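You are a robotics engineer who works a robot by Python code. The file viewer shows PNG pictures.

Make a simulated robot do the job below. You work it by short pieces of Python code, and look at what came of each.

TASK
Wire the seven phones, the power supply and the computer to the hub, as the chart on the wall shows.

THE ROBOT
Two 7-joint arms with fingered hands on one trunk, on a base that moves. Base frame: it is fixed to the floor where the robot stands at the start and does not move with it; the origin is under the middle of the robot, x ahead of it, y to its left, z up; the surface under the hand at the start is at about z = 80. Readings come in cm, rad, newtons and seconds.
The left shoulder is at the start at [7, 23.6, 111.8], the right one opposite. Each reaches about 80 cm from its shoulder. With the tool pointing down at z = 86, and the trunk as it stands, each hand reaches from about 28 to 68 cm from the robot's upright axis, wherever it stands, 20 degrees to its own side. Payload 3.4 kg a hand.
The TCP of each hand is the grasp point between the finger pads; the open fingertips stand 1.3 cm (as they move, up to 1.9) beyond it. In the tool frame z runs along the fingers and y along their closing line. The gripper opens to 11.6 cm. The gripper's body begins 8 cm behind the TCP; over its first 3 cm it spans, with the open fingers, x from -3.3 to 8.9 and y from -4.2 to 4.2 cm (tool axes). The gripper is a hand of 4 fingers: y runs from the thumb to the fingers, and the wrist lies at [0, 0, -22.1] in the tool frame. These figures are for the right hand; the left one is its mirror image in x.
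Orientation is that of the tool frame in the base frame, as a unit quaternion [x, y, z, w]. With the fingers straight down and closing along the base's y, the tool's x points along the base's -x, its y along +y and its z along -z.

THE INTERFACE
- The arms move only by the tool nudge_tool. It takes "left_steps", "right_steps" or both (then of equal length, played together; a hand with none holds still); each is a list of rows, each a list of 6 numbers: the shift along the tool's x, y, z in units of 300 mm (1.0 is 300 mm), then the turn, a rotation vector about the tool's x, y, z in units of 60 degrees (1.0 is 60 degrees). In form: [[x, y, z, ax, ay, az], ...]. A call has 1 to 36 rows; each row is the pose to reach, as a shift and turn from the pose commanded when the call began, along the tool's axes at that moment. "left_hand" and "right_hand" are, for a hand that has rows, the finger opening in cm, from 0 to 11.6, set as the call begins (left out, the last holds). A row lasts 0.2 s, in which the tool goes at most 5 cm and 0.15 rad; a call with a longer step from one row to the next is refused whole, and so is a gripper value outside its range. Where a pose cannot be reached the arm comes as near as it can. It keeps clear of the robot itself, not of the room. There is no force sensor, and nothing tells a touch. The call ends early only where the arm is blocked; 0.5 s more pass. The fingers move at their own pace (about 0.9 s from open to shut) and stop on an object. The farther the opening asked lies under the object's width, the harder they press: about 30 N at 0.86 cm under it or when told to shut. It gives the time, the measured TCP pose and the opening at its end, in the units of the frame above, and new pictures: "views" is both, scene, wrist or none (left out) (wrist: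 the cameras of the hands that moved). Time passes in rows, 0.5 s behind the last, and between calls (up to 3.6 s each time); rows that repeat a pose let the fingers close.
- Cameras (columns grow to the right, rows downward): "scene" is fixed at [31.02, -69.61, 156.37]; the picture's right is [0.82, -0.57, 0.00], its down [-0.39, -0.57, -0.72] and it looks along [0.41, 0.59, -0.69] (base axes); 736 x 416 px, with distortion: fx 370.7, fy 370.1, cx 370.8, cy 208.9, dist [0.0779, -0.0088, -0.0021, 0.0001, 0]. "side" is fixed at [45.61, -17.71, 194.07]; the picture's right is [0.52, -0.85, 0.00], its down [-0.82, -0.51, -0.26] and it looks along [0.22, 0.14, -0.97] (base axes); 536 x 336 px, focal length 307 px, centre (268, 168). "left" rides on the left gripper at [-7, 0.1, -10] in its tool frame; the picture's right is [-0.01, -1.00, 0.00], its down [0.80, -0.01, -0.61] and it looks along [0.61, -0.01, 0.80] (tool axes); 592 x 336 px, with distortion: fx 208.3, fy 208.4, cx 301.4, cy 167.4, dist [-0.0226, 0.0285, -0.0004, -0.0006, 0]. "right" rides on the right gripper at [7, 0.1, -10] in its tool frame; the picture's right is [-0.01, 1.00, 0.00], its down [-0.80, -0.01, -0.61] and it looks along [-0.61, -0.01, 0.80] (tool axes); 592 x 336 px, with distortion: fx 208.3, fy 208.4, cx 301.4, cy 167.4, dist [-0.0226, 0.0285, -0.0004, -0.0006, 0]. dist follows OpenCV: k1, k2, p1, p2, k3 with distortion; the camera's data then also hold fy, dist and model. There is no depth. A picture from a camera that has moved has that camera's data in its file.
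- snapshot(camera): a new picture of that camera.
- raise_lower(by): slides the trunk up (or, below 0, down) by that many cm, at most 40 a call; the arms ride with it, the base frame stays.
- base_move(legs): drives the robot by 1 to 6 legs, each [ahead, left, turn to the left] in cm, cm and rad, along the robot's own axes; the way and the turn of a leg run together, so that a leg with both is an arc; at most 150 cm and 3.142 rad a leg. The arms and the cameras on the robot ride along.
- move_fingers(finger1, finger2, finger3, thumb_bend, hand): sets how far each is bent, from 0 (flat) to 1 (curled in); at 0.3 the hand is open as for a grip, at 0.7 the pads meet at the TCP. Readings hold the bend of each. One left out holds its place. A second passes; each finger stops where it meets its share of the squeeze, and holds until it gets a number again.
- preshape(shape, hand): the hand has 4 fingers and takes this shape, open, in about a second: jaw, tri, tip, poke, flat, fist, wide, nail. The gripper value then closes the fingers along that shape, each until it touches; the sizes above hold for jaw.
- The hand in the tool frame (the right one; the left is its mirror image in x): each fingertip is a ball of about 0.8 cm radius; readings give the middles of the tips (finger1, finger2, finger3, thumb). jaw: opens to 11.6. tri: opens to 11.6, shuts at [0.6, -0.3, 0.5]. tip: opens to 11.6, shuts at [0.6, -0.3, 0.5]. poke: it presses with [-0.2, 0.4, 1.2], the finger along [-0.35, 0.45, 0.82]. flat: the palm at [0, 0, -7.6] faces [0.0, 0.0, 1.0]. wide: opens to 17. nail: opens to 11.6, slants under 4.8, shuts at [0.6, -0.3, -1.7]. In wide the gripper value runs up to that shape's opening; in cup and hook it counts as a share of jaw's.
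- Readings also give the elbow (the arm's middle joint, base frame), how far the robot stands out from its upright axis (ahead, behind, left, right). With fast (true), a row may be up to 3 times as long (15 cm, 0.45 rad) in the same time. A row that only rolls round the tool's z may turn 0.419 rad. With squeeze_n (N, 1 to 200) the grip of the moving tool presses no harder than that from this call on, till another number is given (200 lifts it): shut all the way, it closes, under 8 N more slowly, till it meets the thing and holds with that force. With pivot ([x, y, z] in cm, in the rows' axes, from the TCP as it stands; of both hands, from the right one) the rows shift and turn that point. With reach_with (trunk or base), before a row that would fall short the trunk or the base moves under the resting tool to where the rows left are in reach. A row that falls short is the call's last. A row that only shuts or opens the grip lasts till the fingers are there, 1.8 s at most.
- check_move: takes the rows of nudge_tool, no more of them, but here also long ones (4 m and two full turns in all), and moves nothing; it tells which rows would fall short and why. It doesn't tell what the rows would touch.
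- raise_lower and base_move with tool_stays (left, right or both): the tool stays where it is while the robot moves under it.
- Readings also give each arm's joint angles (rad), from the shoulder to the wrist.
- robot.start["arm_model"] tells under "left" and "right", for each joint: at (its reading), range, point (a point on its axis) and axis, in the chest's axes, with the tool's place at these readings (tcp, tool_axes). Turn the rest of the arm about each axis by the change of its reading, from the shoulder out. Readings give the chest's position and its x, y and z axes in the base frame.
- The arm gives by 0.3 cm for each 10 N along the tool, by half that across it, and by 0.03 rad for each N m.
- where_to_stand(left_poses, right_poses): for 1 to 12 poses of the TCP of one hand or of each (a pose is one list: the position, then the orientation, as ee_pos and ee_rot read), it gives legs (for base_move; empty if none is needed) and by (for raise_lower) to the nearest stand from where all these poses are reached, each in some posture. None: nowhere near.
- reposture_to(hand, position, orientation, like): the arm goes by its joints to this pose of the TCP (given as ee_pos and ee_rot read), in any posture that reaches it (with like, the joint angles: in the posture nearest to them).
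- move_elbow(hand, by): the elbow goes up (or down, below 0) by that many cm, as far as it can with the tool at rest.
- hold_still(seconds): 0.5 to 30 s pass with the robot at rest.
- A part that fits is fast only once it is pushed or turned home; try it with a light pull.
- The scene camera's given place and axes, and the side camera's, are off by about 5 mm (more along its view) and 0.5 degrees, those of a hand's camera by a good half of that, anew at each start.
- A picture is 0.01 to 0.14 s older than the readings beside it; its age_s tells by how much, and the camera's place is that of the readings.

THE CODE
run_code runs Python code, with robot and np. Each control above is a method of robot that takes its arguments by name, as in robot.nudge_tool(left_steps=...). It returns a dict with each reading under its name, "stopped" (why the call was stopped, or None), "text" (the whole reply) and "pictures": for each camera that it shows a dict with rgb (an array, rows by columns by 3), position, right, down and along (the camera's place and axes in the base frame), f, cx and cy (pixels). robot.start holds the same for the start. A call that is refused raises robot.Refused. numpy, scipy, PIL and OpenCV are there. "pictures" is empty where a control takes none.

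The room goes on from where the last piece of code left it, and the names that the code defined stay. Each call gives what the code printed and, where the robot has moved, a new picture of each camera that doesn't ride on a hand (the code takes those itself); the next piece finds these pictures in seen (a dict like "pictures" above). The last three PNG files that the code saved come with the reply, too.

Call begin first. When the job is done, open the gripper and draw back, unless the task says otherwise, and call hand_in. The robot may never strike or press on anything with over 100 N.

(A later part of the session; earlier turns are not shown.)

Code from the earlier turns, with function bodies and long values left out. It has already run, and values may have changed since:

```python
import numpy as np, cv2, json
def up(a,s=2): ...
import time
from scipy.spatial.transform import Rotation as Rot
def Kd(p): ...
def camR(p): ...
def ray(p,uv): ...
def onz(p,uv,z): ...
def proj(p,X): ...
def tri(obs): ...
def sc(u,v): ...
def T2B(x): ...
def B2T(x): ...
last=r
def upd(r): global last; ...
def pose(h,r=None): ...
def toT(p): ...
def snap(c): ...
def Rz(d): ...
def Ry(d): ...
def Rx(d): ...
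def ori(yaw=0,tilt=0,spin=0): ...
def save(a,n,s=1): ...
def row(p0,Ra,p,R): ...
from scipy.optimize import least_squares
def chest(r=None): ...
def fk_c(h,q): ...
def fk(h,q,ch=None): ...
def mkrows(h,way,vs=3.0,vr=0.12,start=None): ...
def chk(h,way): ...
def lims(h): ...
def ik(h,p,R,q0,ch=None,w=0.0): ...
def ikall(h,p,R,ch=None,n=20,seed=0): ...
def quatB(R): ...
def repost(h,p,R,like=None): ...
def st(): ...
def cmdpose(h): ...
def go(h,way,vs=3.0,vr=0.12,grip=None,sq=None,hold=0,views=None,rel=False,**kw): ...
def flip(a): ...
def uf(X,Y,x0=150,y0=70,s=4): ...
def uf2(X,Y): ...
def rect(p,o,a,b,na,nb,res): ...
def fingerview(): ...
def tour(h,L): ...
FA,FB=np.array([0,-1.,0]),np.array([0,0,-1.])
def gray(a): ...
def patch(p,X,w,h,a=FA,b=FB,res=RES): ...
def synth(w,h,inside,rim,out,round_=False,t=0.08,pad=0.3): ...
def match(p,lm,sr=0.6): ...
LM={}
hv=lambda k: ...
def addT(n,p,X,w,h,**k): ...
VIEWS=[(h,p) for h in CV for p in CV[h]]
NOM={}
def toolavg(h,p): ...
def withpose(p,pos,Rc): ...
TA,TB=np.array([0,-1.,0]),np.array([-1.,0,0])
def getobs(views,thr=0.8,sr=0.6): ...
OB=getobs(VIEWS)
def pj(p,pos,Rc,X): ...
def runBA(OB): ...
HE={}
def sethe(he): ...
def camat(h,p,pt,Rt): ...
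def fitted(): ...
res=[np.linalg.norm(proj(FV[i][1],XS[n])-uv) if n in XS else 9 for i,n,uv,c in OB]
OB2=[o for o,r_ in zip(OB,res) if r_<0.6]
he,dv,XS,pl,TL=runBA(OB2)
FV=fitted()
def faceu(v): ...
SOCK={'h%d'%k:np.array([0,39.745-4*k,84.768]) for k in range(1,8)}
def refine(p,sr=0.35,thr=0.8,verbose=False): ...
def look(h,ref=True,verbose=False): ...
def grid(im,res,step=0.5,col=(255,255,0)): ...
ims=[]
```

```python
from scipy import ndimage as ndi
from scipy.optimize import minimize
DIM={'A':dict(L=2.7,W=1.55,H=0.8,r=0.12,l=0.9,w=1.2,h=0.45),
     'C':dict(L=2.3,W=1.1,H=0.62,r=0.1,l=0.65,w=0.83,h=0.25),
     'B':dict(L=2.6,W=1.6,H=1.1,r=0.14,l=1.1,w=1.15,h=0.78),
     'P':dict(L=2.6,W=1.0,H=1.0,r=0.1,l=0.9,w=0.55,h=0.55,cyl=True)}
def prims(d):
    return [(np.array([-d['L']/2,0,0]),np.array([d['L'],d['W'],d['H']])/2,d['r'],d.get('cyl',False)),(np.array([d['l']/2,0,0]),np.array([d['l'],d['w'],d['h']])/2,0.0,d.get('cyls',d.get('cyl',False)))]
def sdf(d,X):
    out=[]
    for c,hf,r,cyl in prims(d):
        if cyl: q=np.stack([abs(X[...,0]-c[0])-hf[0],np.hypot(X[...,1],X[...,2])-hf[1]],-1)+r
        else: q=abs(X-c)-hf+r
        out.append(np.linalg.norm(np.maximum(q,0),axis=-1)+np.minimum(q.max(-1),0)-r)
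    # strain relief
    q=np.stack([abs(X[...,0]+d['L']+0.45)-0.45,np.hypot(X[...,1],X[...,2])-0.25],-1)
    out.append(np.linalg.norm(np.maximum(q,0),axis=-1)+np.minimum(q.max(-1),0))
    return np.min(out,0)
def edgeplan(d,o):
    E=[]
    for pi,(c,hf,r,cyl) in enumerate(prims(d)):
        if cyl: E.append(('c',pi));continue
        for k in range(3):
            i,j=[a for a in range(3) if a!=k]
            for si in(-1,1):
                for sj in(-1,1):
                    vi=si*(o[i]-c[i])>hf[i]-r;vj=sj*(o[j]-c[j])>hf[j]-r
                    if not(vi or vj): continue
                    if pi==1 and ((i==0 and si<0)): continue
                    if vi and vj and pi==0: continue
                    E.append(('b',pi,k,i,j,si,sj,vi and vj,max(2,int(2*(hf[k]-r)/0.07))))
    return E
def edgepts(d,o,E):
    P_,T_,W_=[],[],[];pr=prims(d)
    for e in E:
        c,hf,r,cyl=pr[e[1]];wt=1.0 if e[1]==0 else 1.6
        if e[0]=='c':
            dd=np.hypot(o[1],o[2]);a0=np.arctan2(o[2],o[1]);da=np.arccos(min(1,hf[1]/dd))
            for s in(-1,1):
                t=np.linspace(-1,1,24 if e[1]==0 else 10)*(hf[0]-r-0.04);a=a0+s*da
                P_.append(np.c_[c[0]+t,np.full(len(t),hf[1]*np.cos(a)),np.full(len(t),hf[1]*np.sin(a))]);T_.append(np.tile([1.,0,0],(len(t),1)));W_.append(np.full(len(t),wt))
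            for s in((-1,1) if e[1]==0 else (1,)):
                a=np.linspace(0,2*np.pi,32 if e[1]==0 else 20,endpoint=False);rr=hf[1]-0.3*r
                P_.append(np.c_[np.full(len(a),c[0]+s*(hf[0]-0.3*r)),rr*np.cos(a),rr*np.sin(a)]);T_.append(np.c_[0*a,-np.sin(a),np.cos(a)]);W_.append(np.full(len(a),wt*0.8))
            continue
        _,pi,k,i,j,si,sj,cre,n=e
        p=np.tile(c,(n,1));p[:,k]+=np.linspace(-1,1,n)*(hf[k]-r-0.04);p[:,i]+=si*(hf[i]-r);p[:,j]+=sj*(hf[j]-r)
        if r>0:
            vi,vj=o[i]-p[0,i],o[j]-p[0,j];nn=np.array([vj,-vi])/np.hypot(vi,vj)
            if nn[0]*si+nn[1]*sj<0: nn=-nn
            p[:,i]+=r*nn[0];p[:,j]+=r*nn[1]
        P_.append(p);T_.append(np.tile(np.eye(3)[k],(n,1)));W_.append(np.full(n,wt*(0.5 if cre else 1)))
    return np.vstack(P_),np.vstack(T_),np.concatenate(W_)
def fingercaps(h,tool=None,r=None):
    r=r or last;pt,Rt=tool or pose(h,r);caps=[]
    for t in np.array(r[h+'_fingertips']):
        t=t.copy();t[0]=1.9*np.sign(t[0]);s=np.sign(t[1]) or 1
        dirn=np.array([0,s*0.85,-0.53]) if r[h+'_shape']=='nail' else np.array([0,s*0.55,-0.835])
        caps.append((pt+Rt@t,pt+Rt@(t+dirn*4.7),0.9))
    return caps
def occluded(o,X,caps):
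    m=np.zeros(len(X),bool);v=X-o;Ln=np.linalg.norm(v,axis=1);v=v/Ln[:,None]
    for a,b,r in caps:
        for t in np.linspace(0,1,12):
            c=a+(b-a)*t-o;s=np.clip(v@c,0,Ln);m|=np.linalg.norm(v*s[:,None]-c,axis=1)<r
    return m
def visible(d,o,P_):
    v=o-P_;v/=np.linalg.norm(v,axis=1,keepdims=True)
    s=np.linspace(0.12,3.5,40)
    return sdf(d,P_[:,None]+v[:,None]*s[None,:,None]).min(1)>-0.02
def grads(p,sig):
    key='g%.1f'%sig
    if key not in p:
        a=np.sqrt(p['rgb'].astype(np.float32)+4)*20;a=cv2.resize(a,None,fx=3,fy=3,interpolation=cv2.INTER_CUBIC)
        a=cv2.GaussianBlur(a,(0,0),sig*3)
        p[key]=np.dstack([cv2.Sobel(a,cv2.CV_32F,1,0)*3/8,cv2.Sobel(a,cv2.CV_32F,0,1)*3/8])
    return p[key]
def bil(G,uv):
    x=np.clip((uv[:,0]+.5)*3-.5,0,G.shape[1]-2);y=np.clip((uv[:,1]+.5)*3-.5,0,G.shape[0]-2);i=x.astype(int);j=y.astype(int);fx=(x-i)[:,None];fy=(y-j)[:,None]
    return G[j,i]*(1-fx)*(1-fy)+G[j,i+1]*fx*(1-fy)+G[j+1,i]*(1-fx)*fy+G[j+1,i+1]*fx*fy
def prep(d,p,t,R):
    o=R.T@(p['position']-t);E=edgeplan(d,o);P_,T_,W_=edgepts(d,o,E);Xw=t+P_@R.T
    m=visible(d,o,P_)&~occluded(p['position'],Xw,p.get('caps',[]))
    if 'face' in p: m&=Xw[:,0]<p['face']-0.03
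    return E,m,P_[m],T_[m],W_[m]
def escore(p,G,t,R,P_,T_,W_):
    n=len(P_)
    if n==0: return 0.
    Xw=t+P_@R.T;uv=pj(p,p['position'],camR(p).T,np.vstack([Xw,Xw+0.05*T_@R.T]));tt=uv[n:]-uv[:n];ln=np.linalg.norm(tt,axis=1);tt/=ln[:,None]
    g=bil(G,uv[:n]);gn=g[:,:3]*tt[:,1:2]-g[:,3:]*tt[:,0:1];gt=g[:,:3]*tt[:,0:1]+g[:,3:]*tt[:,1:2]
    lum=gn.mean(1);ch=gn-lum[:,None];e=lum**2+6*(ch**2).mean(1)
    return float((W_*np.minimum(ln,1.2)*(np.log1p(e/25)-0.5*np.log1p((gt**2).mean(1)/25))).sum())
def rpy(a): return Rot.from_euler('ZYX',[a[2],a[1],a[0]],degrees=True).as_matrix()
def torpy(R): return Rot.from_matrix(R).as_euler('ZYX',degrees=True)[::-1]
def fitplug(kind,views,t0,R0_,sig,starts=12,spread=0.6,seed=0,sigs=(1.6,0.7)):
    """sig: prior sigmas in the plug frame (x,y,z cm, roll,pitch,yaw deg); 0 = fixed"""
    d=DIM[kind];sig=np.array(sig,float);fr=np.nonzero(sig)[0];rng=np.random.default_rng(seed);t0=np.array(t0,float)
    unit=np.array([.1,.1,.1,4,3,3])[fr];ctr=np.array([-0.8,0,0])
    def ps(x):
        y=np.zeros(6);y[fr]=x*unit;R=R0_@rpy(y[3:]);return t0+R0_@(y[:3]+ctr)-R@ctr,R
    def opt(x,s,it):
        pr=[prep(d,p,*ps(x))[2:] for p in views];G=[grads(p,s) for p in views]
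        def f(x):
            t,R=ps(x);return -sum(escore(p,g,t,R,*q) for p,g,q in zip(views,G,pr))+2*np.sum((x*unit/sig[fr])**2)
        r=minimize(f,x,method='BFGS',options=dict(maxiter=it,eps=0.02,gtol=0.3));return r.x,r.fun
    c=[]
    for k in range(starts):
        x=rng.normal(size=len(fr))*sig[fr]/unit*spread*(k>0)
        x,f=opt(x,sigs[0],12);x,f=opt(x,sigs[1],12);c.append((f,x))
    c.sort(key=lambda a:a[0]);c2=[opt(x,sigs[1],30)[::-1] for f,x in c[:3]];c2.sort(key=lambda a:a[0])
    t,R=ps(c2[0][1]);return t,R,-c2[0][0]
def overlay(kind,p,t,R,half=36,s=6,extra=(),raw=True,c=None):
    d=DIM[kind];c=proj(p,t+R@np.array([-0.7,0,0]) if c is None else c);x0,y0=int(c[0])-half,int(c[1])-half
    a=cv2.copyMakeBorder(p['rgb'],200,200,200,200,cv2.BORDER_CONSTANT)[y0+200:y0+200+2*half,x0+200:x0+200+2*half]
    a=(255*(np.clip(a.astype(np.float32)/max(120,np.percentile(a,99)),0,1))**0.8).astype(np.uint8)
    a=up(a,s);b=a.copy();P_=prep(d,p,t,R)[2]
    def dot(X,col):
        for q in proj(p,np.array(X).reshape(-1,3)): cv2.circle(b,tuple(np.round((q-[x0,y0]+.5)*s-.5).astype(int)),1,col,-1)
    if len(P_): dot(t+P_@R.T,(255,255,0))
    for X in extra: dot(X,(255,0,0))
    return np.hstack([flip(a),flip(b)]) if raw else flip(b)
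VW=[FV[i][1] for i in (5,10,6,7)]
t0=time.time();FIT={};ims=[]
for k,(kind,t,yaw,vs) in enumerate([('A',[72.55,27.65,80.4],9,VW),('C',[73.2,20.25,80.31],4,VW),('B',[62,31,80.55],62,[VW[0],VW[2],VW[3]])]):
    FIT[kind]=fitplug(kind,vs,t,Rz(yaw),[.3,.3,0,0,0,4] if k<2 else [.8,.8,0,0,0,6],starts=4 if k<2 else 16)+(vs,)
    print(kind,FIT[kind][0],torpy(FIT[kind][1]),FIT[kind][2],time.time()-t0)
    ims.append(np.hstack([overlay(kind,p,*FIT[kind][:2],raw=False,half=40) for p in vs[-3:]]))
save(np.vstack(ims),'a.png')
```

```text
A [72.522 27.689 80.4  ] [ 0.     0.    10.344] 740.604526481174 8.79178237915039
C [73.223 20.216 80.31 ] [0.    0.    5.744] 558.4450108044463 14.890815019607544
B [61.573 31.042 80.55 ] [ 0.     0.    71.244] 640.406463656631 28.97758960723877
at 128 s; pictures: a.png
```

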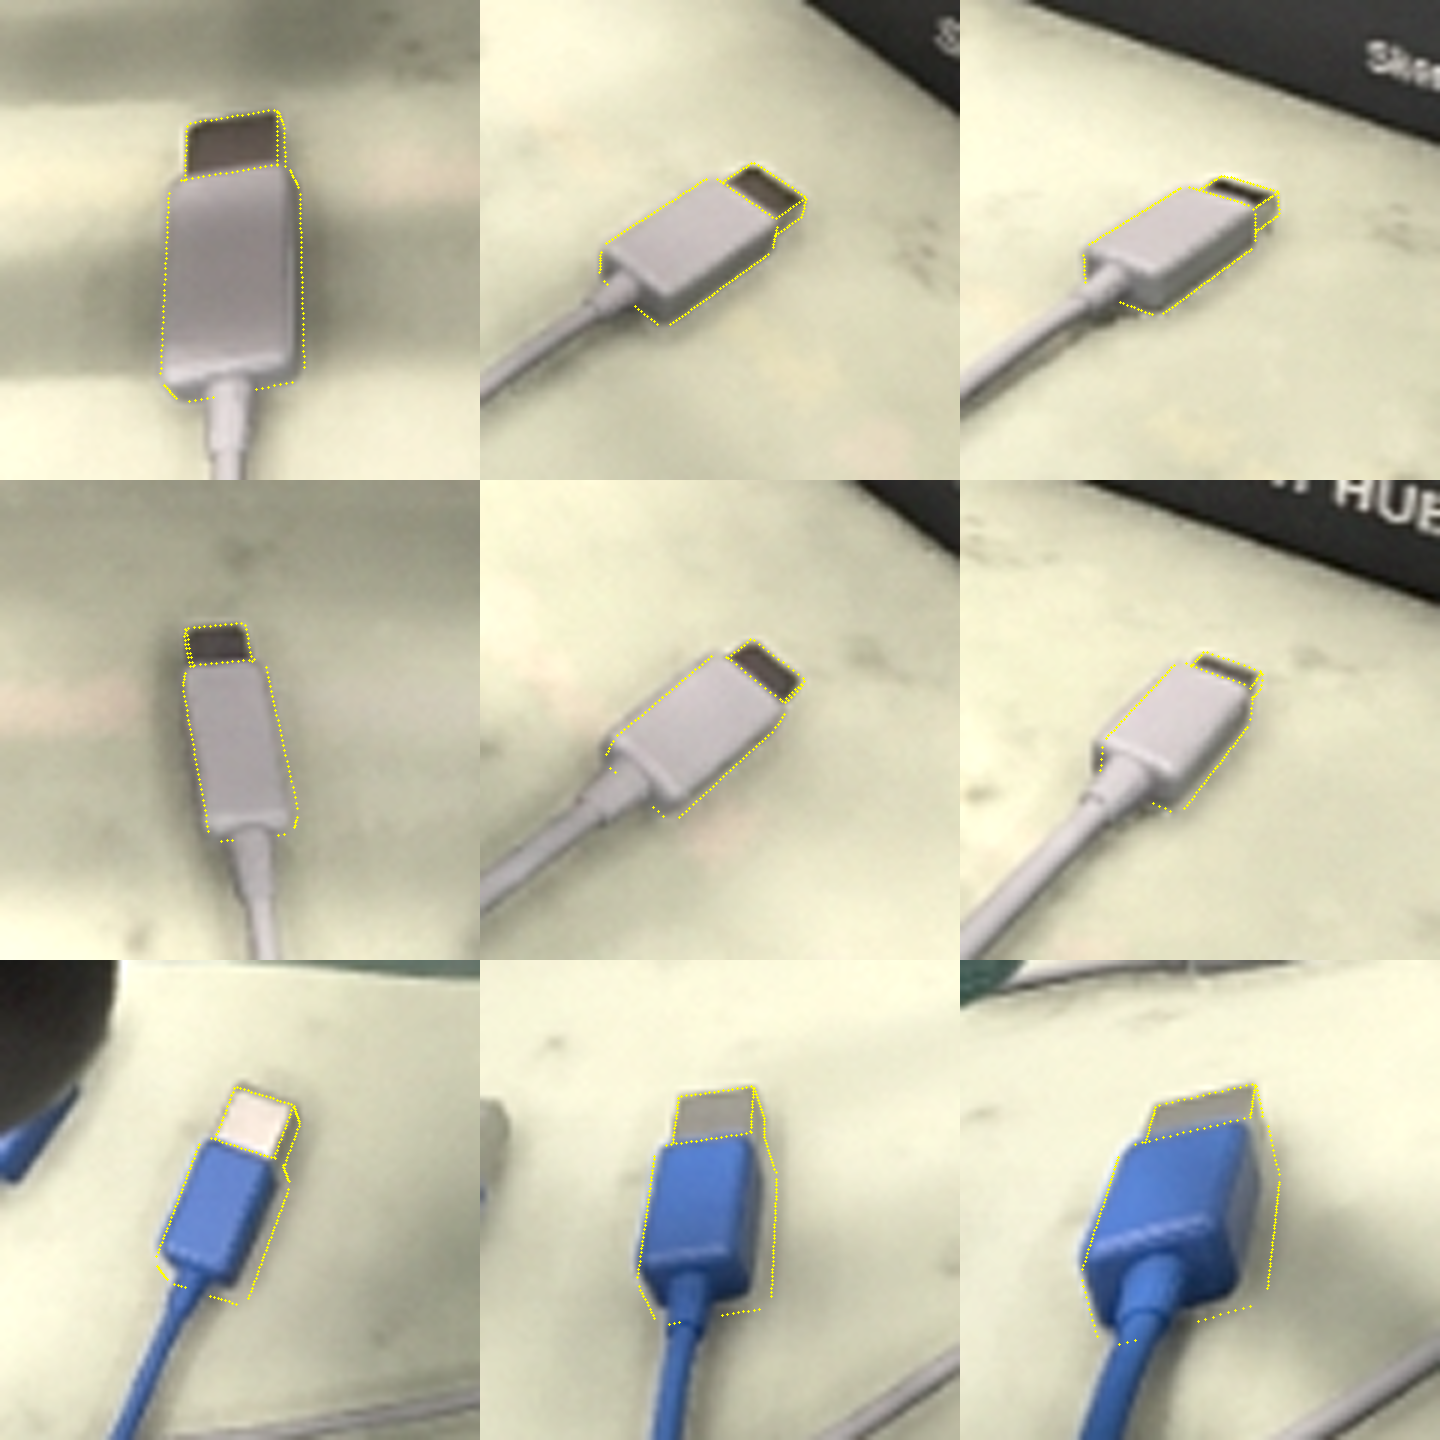

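```python
TZ=79.98
def fitdims(kind,t,yaw,vs,keys=('L','W','H','l','w','h'),init=None):
    d=dict(DIM[kind]);d.update(init or {});t=np.array(t,float)
    for s in(1.3,0.7,0.6):
        R=Rz(yaw);t[2]=TZ+d['H']/2;pl_=[prep(d,p,t,R) for p in vs];G=[grads(p,s) for p in vs]
        def un(x):
            dd=dict(d)
            for k,a in zip(keys,x[3:]): dd[k]=d[k]+a*0.1
            if dd.get('cyl'): dd['H']=dd['W'];dd['h']=dd['w']
            return dd,np.array([t[0]+x[0]*.1,t[1]+x[1]*.1,TZ+dd['H']/2]),yaw+x[2]*3
        def f(x):
            dd,tt,yy=un(x);R=Rz(yy);sc=0
            for p,g,q in zip(vs,G,pl_):
                P_,T_,W_=edgepts(dd,R.T@(p['position']-tt),q[0]);m=q[1];sc+=escore(p,g,tt,R,P_[m],T_[m],W_[m])
            return -sc+0.3*x@x
        r=minimize(f,np.zeros(3+len(keys)),method='BFGS',options=dict(maxiter=25,eps=0.02,gtol=0.3))
        d,t,yaw=un(r.x)
    print(kind,{k:round(float(v),3) for k,v in d.items()},t,round(yaw,1),round(r.fun));return d,t,yaw
vsA=[FV[i][1] for i in (5,10,6,7,8,11,18,21)]
dA=fitdims('A',FIT['A'][0],10.3,vsA)
dC=fitdims('C',FIT['C'][0],5.7,[FV[i][1] for i in (5,10,6,7,8,11,21)])
dB=fitdims('B',[61.65,31.04,80.5],68,FIT['B'][3],init=dict(L=2.4,W=1.4,H=1.0,l=1.1,w=1.12,h=0.7))
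ims=[]
for k,r_,vs in [('A',dA,vsA[1:4]),('C',dC,vsA[1:4]),('B',dB,FIT['B'][3])]:
    DIM[k]=r_[0];ims.append(np.hstack([overlay(k,p,r_[1],Rz(r_[2]),raw=False,half=36,s=5) for p in vs]))
save(np.vstack(ims),'a.png')
```

```text
A {'L': 2.75, 'W': 1.59, 'H': 0.808, 'r': 0.12, 'l': 0.803, 'w': 1.189, 'h': 0.416} [72.595 27.715 80.384] 10.2 -1570
C {'L': 2.069, 'W': 0.929, 'H': 0.675, 'r': 0.1, 'l': 0.634, 'w': 0.815, 'h': 0.219} [73.2   20.233 80.317] 4.4 -976
B {'L': 2.25, 'W': 1.335, 'H': 1.169, 'r': 0.14, 'l': 1.064, 'w': 1.116, 'h': 0.889} [61.513 31.007 80.564] 67.5 -880
at 128 s; pictures: a.png
```

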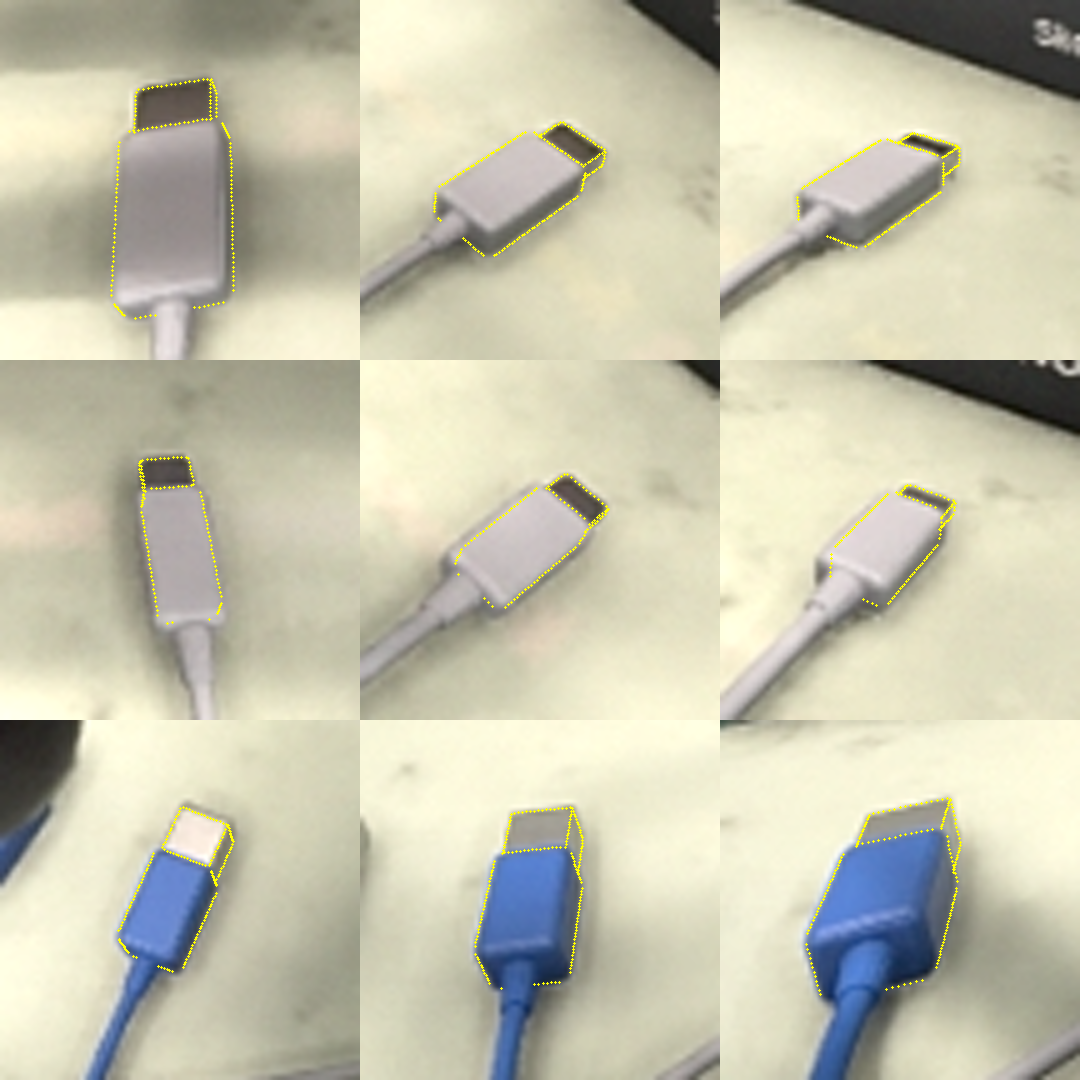

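```python
DIM['A'].update(L=2.72,W=1.56,H=0.8,l=0.82,w=1.19,h=0.44)
DIM['C'].update(L=2.25,W=1.06,H=0.63,l=0.64,w=0.82,h=0.25)
DIM['B'].update(L=2.25,W=1.35,H=1.13,l=1.08,w=1.12,h=0.82)
def hori(h,yaw=0,tilt=0): return ori(yaw,tilt,0 if h=='right' else 180)
def dirv(yaw): return np.array([np.cos(np.radians(yaw)),np.sin(np.radians(yaw)),0])
def gtcp(t,yaw,back,z):
    p=np.array(t,float)-dirv(yaw)*(back+1.9);p[2]=z;return p
def setgrip(h,w,n=3,sq=None):
    a={h+'_steps':[[0]*6]*n,h+'_hand':float(w)}
    if sq: a['squeeze_n']=float(sq)
    return upd(robot.nudge_tool(**a))
tB,yB=dB[1],dB[2]
go('left',([60,52,96],hori('left',-90,20)))
go('right',[([60,15,95],hori('right',50)),(gtcp(tB,yB,1.65,84.5),hori('right',yB))],grip=3.2,hold=2)
go('left',[(tB+dirv(yB)*7+[0,0,5.5],hori('left',yB-180,38))],hold=2)
pr_=look('right',verbose=True);pl_=look('left',verbose=True)
pr_['caps']=pl_['caps']=fingercaps('right',pr_['tool'])
t,R,s=fitplug('B',[pr_,pl_],tB,Rz(yB),[.2,.2,0,0,0,3],starts=2);print(t,torpy(R),s,pr_['tool'][0])
save(np.vstack([flip(pr_['rgb']),flip(pl_['rgb'])])[:,100:500],'a.png',2.2)
```

```text
refine right 7 / 11 [-0.01   0.002  0.03 ]
refine left 8 / 9 [-0.104  0.069 -0.091]
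[61.503 31.023 80.564] [ 0.     0.    68.119] 380.8032692788547 [60.244 27.75  84.438]
at 137 s; pictures: scene, side, a.png
```

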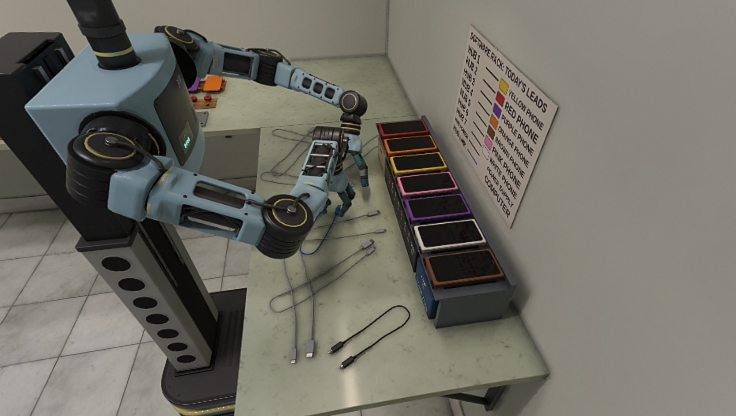

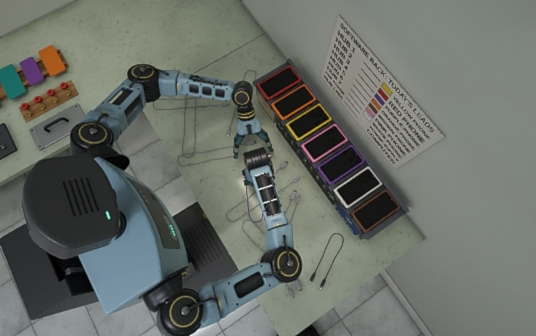

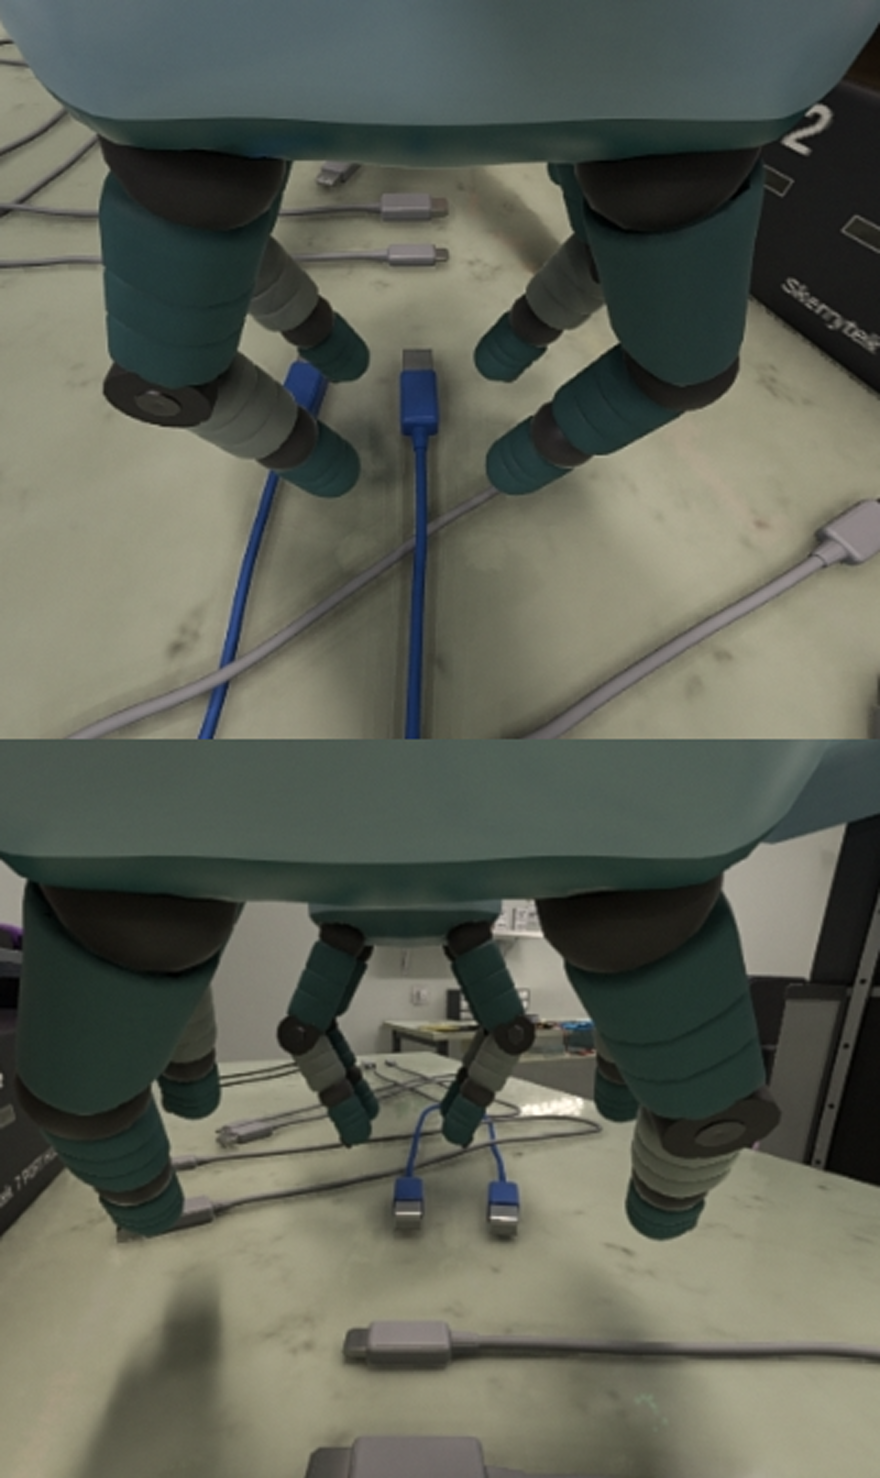

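```python
tB,yB=t,torpy(R)[2]
def nudge(h,dp=(0,0,0),dR=None,piv=None,vs=1.0,vr=0.06,hold=2,**k):
    """shift (table frame) and turn about piv, relative to the commanded pose"""
    p,R=cmdpose(h);p2=p+np.array(dp,float);R2=R
    if dR is not None:
        R2=dR@R
        if piv is not None: p2=p2+(piv-p)-dR@(piv-p)
    return go(h,(p2,R2),vs=vs,vr=vr,hold=hold,rel=True,**k)
tp=gtcp(tB,yB,1.65,81.8)
nudge('right',tp-pr_['tool'][0],hori('right',yB)@pr_['tool'][1].T,grip=2.6)
def both(h):
    o='left' if h=='right' else 'right'
    a=look(h);b=look(o);a['caps']=b['caps']=fingercaps(h,a['tool']);return a,b
def crop(p,X,half=45,s=5):
    c=proj(p,X);x0,y0=int(c[0])-half,int(c[1])-half
    return flip(up(cv2.copyMakeBorder(p['rgb'],300,300,300,300,cv2.BORDER_CONSTANT)[y0+300:y0+300+2*half,x0+300:x0+300+2*half],s))
a,b=both('right');print(a['tool'][0],tp,last['right_fingertips']);ims=[np.vstack([crop(a,tp,60,4),crop(b,tp,40,6)])]
setgrip('right',0.0,6,sq=20)
a,b=both('right');print(a['tool'][0],last['right_fingertips'],last['right_gripper_width']);ims.append(np.vstack([crop(a,tp,60,4),crop(b,tp,40,6)]))
nudge('right',[0,0,3],vs=0.8)
a,b=both('right');print(a['tool'][0],last['right_fingertips'],last['right_gripper_width']);ims.append(np.vstack([crop(a,tp+[0,0,3],60,4),crop(b,tp+[0,0,3],40,6)]))
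save(np.hstack(ims),'a.png')
```

```text
[60.193 27.634 81.854] [60.18  27.728 81.8  ] [[1.85, 2.11, 0.33], [-1.91, 2.1, 0.44], [-1.86, -2.01, 0.42], [1.83, -2.12, 0.56]]
[60.162 27.702 81.875] [[1.86, 0.74, 0.49], [-1.99, 1.06, 0.48], [-1.89, -1.27, 0.47], [1.92, -0.17, 0.57]] 0.02
[60.208 27.721 84.794] [[1.93, 0.67, 0.5], [-1.84, 0.39, 0.15], [-2.0, -0.7, 0.28], [1.84, -0.32, 0.35]] 0.02
at 143 s; pictures: scene, side, a.png
```

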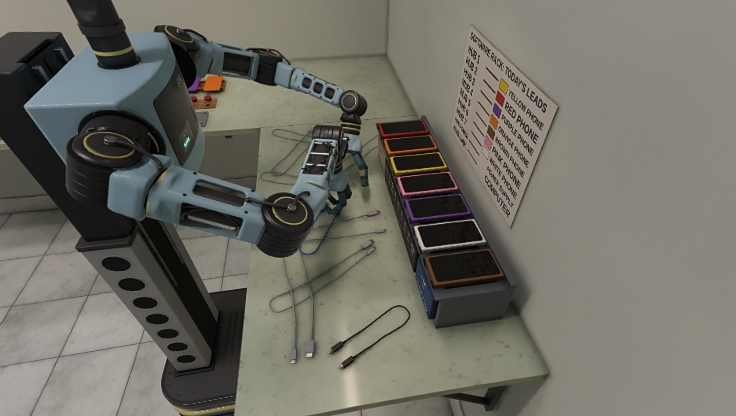

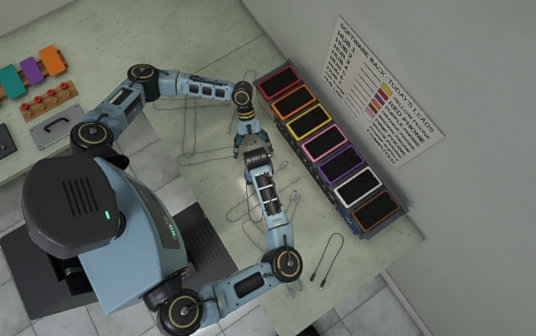

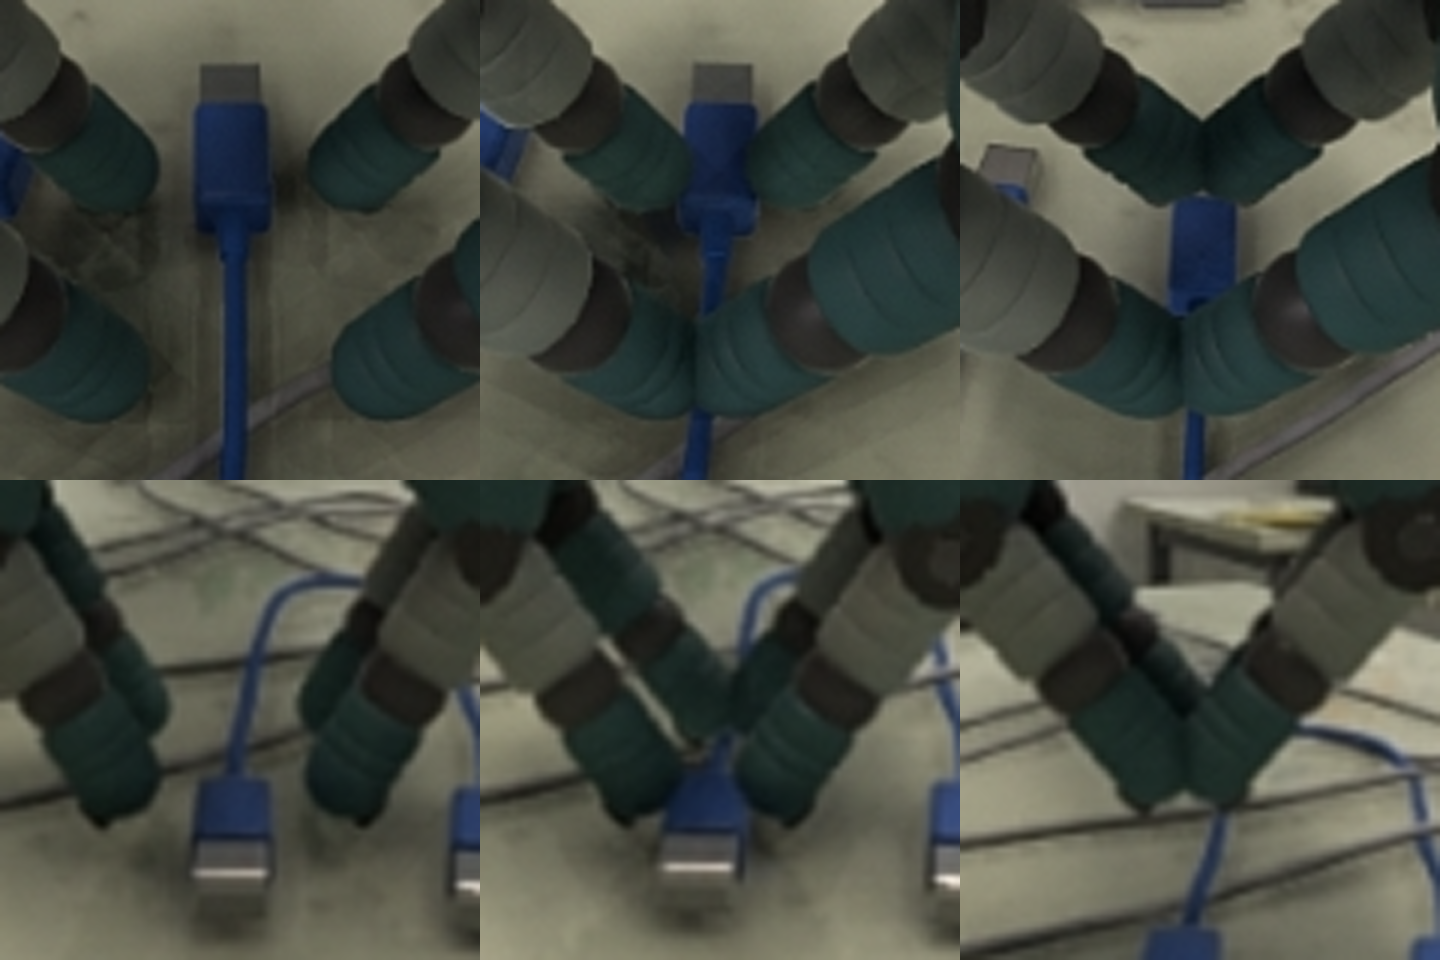

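```python
setgrip('right',3.0,4)
a,b=both('right')
t,R,s=fitplug('B',[a,b],tB,Rz(yB),[.2,.2,0,0,0,3],starts=2);print(t,torpy(R),s)
tB,yB=t,torpy(R)[2]
tp=gtcp(tB,yB,1.55,81.7)
nudge('right',tp-a['tool'][0],hori('right',yB)@a['tool'][1].T,grip=2.4)
for k in range(5):
    a=look('right');print(round(cmdpose('right')[0][2],2),a['tool'][0],a['n'],torpy(a['tool'][1]@hori('right',yB).T),last['right_fingertips'])
    if k<4: nudge('right',[0,0,-0.12])
a,b=both('right');ims=[np.vstack([crop(a,tp,60,4),crop(b,tp,40,6)])]
save(np.hstack(ims),'a.png')
```

```text
[61.786 30.915 80.564] [ 0.     0.    65.045] 372.7964617556692
81.78 [60.366 27.783 81.646] 5 [-0.275 -0.025  0.388] [[1.88, 1.95, 0.39], [-1.87, 1.93, 0.36], [-1.93, -2.0, 0.42], [1.96, -2.01, 0.58]]
81.66 [60.353 27.762 81.559] 5 [-0.285 -0.063  0.414] [[1.88, 1.95, 0.39], [-1.87, 1.93, 0.36], [-1.93, -2.0, 0.42], [1.96, -2.01, 0.58]]
81.54 [60.283 27.732 81.424] 5 [-0.337 -0.048  0.398] [[1.88, 1.95, 0.39], [-1.87, 1.93, 0.36], [-1.93, -2.0, 0.42], [1.96, -2.01, 0.58]]
81.42 [60.263 27.74  81.401] 5 [-0.341 -0.062  0.404] [[1.88, 1.95, 0.39], [-1.87, 1.93, 0.36], [-1.93, -2.0, 0.42], [1.96, -2.01, 0.58]]
81.3 [60.241 27.744 81.394] 5 [-0.268 -0.117  0.411] [[1.88, 1.95, 0.39], [-1.92, 1.88, 0.55], [-1.93, -2.0, 0.42], [1.96, -2.01, 0.58]]
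at 149 s; pictures: scene, side, a.png
```

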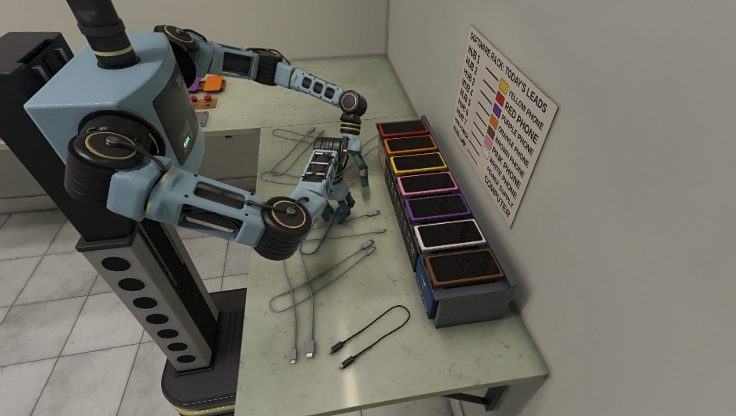

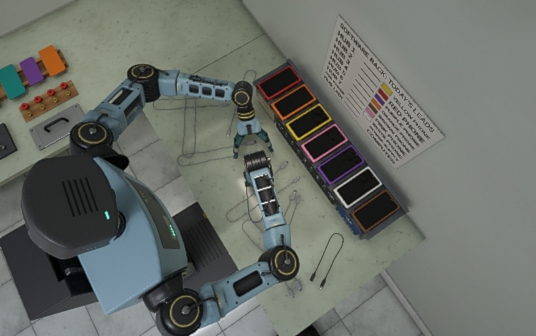

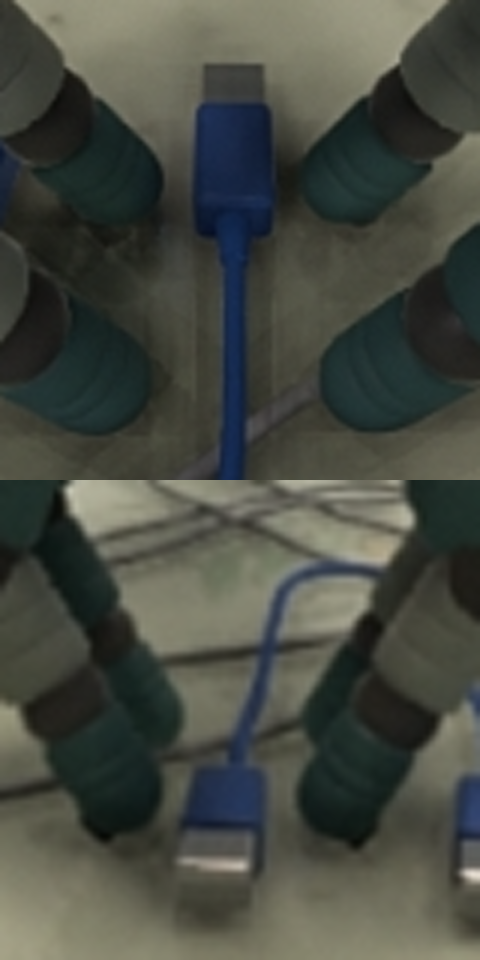

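```python
nudge('right',[0,0,0.1])
setgrip('right',0.0,7,sq=10)
a,b=both('right');print(a['tool'][0],last['right_fingertips'],last['right_gripper_width']);ims=[np.vstack([crop(a,tp,60,4),crop(b,tp,40,6)])]
nudge('right',[0,0,2.5],vs=0.6)
a,b=both('right');print(a['tool'][0],last['right_fingertips'],last['right_gripper_width']);ims.append(np.vstack([crop(a,tp+[0,0,2.5],60,4),crop(b,tp+[0,0,2.5],40,6)]))
save(np.hstack(ims),'a.png')
```

```text
[60.29  27.787 81.476] [[1.93, 0.84, 0.59], [-1.97, 1.25, 0.56], [-1.92, -1.2, 0.49], [1.89, -0.45, 0.49]] 0.03
[60.337 27.824 83.772] [[1.93, 0.84, 0.59], [-1.97, 1.25, 0.56], [-1.92, -1.2, 0.49], [1.89, -0.45, 0.49]] 0.03
at 154 s; pictures: scene, side, a.png
```

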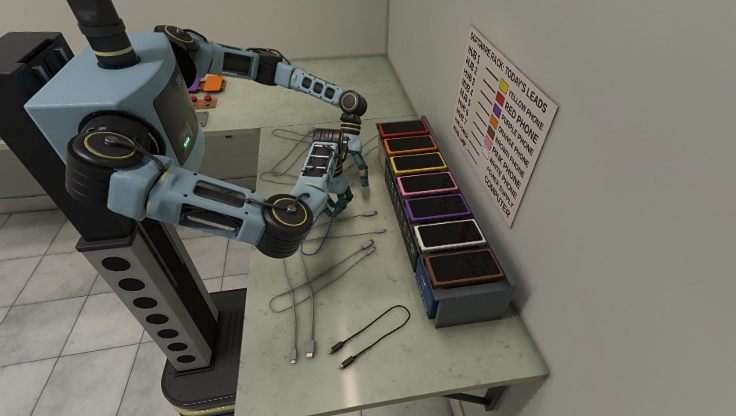

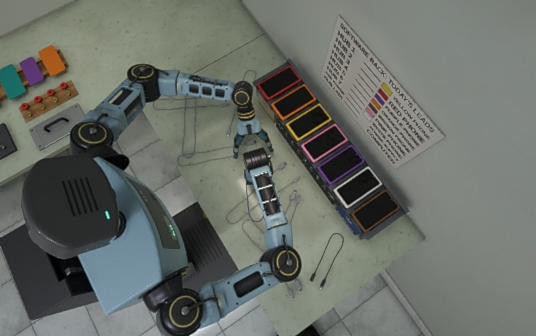

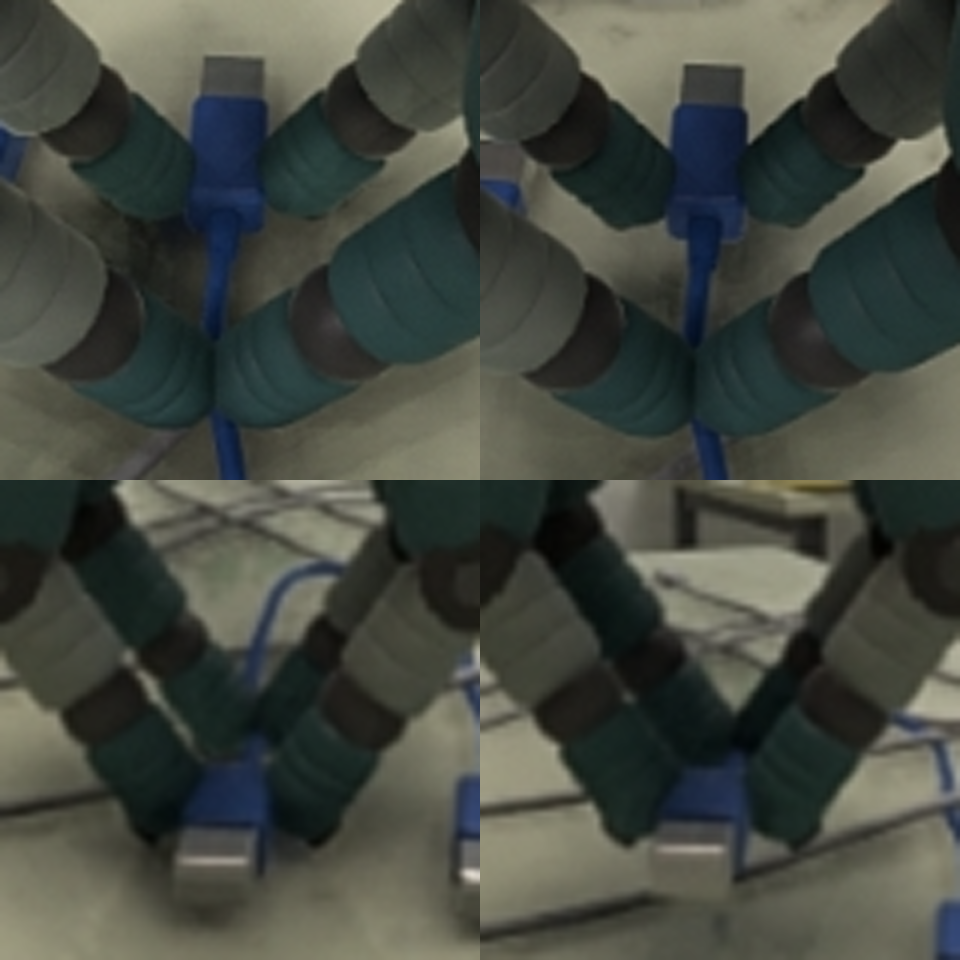

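```python
go('right',[([60.3,26,87.5],hori('right',60)),([65,12,88],hori('right',25)),([69,-2.46,85.4],hori('right',0))],vs=1.5,vr=0.08,hold=2)
print(last['right_fingertips'])
print(chk('left',[([66,30,91],hori('left',-90,35)),([68,9.5,88.5],hori('left',-85,38))]))
a=look('right',verbose=True)
save(flip(a['rgb']),'a.png',2)
```

```text
[[1.93, 0.84, 0.59], [-1.97, 1.25, 0.56], [-1.92, -1.2, 0.49], [1.89, -0.45, 0.49]]
every row is in reach
left fingertips at the last pose, as now bent (base frame): [[59.9, -16.9, 87.0], [58.9, -19.7, 89.3], [71.3, -24.2, 89.3], [72.4, -21.4, 87.1]]
refine right 19 / 20 [0.032 0.057 0.039]
at 161 s; pictures: scene, side, a.png
```

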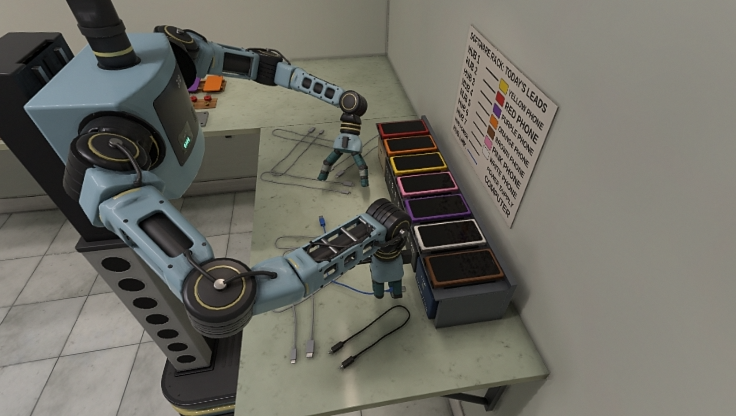

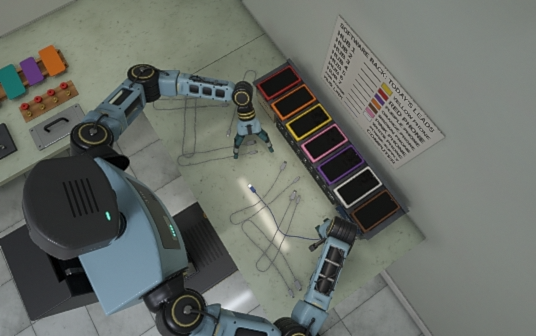

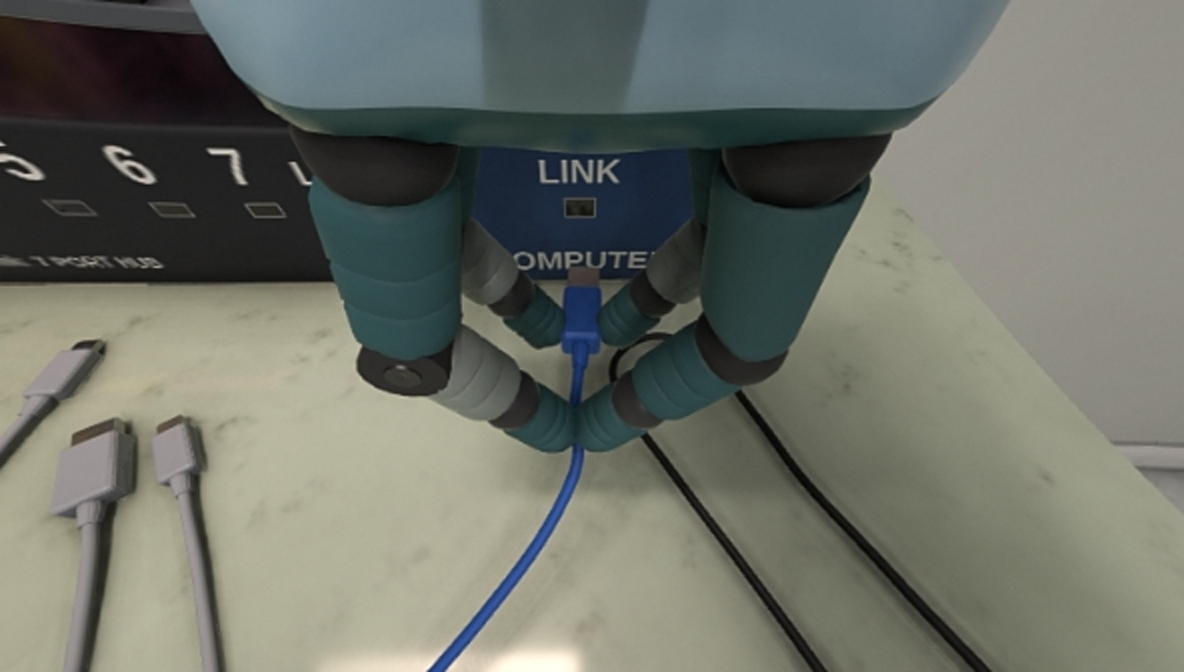

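```python
go('left',[([66,30,91],hori('left',-90,35)),([68,9.5,88.5],hori('left',-85,38))],hold=2)
def fwd(h): return np.diag([-1.,1,-1]) if h=='right' else np.diag([1.,-1,-1])   # plug axes in the tool frame
def nomhand(h,back,zt): # plug pose in the tool frame
    F=fwd(h);return F@np.array([1.9+back,0,-zt]),F
HAND={}
def measure(h,kind,sig=(.2,.1,.15,4,5,3),starts=4,views=None):
    a,b=views or both(h);pt,Rt=a['tool'];th,Rh=HAND[h]
    t,R,s=fitplug(kind,[a,b],pt+Rt@th,Rt@Rh,sig,starts=starts)
    HAND[h]=(Rt.T@(t-pt),Rt.T@R);F=fwd(h)
    print('plug',t,'rpy',torpy(R),'inhand',F.T@HAND[h][0],torpy(F.T@HAND[h][1]),'score',round(s),'n',a['n'],b['n'])
    return t,R,a,b
HAND['right']=nomhand('right',1.6,0.9)
t,R,a,b=measure('right','B')
save(np.vstack([overlay('B',a,t,R,half=36,s=7),overlay('B',b,t,R,half=28,s=9)]),'a.png')
save(flip(b['rgb']),'b.png',1.6)
```

```text
plug [72.371 -2.561 84.691] rpy [-0.036 -2.695 -3.051] inhand [ 3.496 -0.017 -0.881] [-0.315 -2.446 -3.259] score 309 n 6 5
at 170 s; pictures: scene, side, a.png, b.png
```

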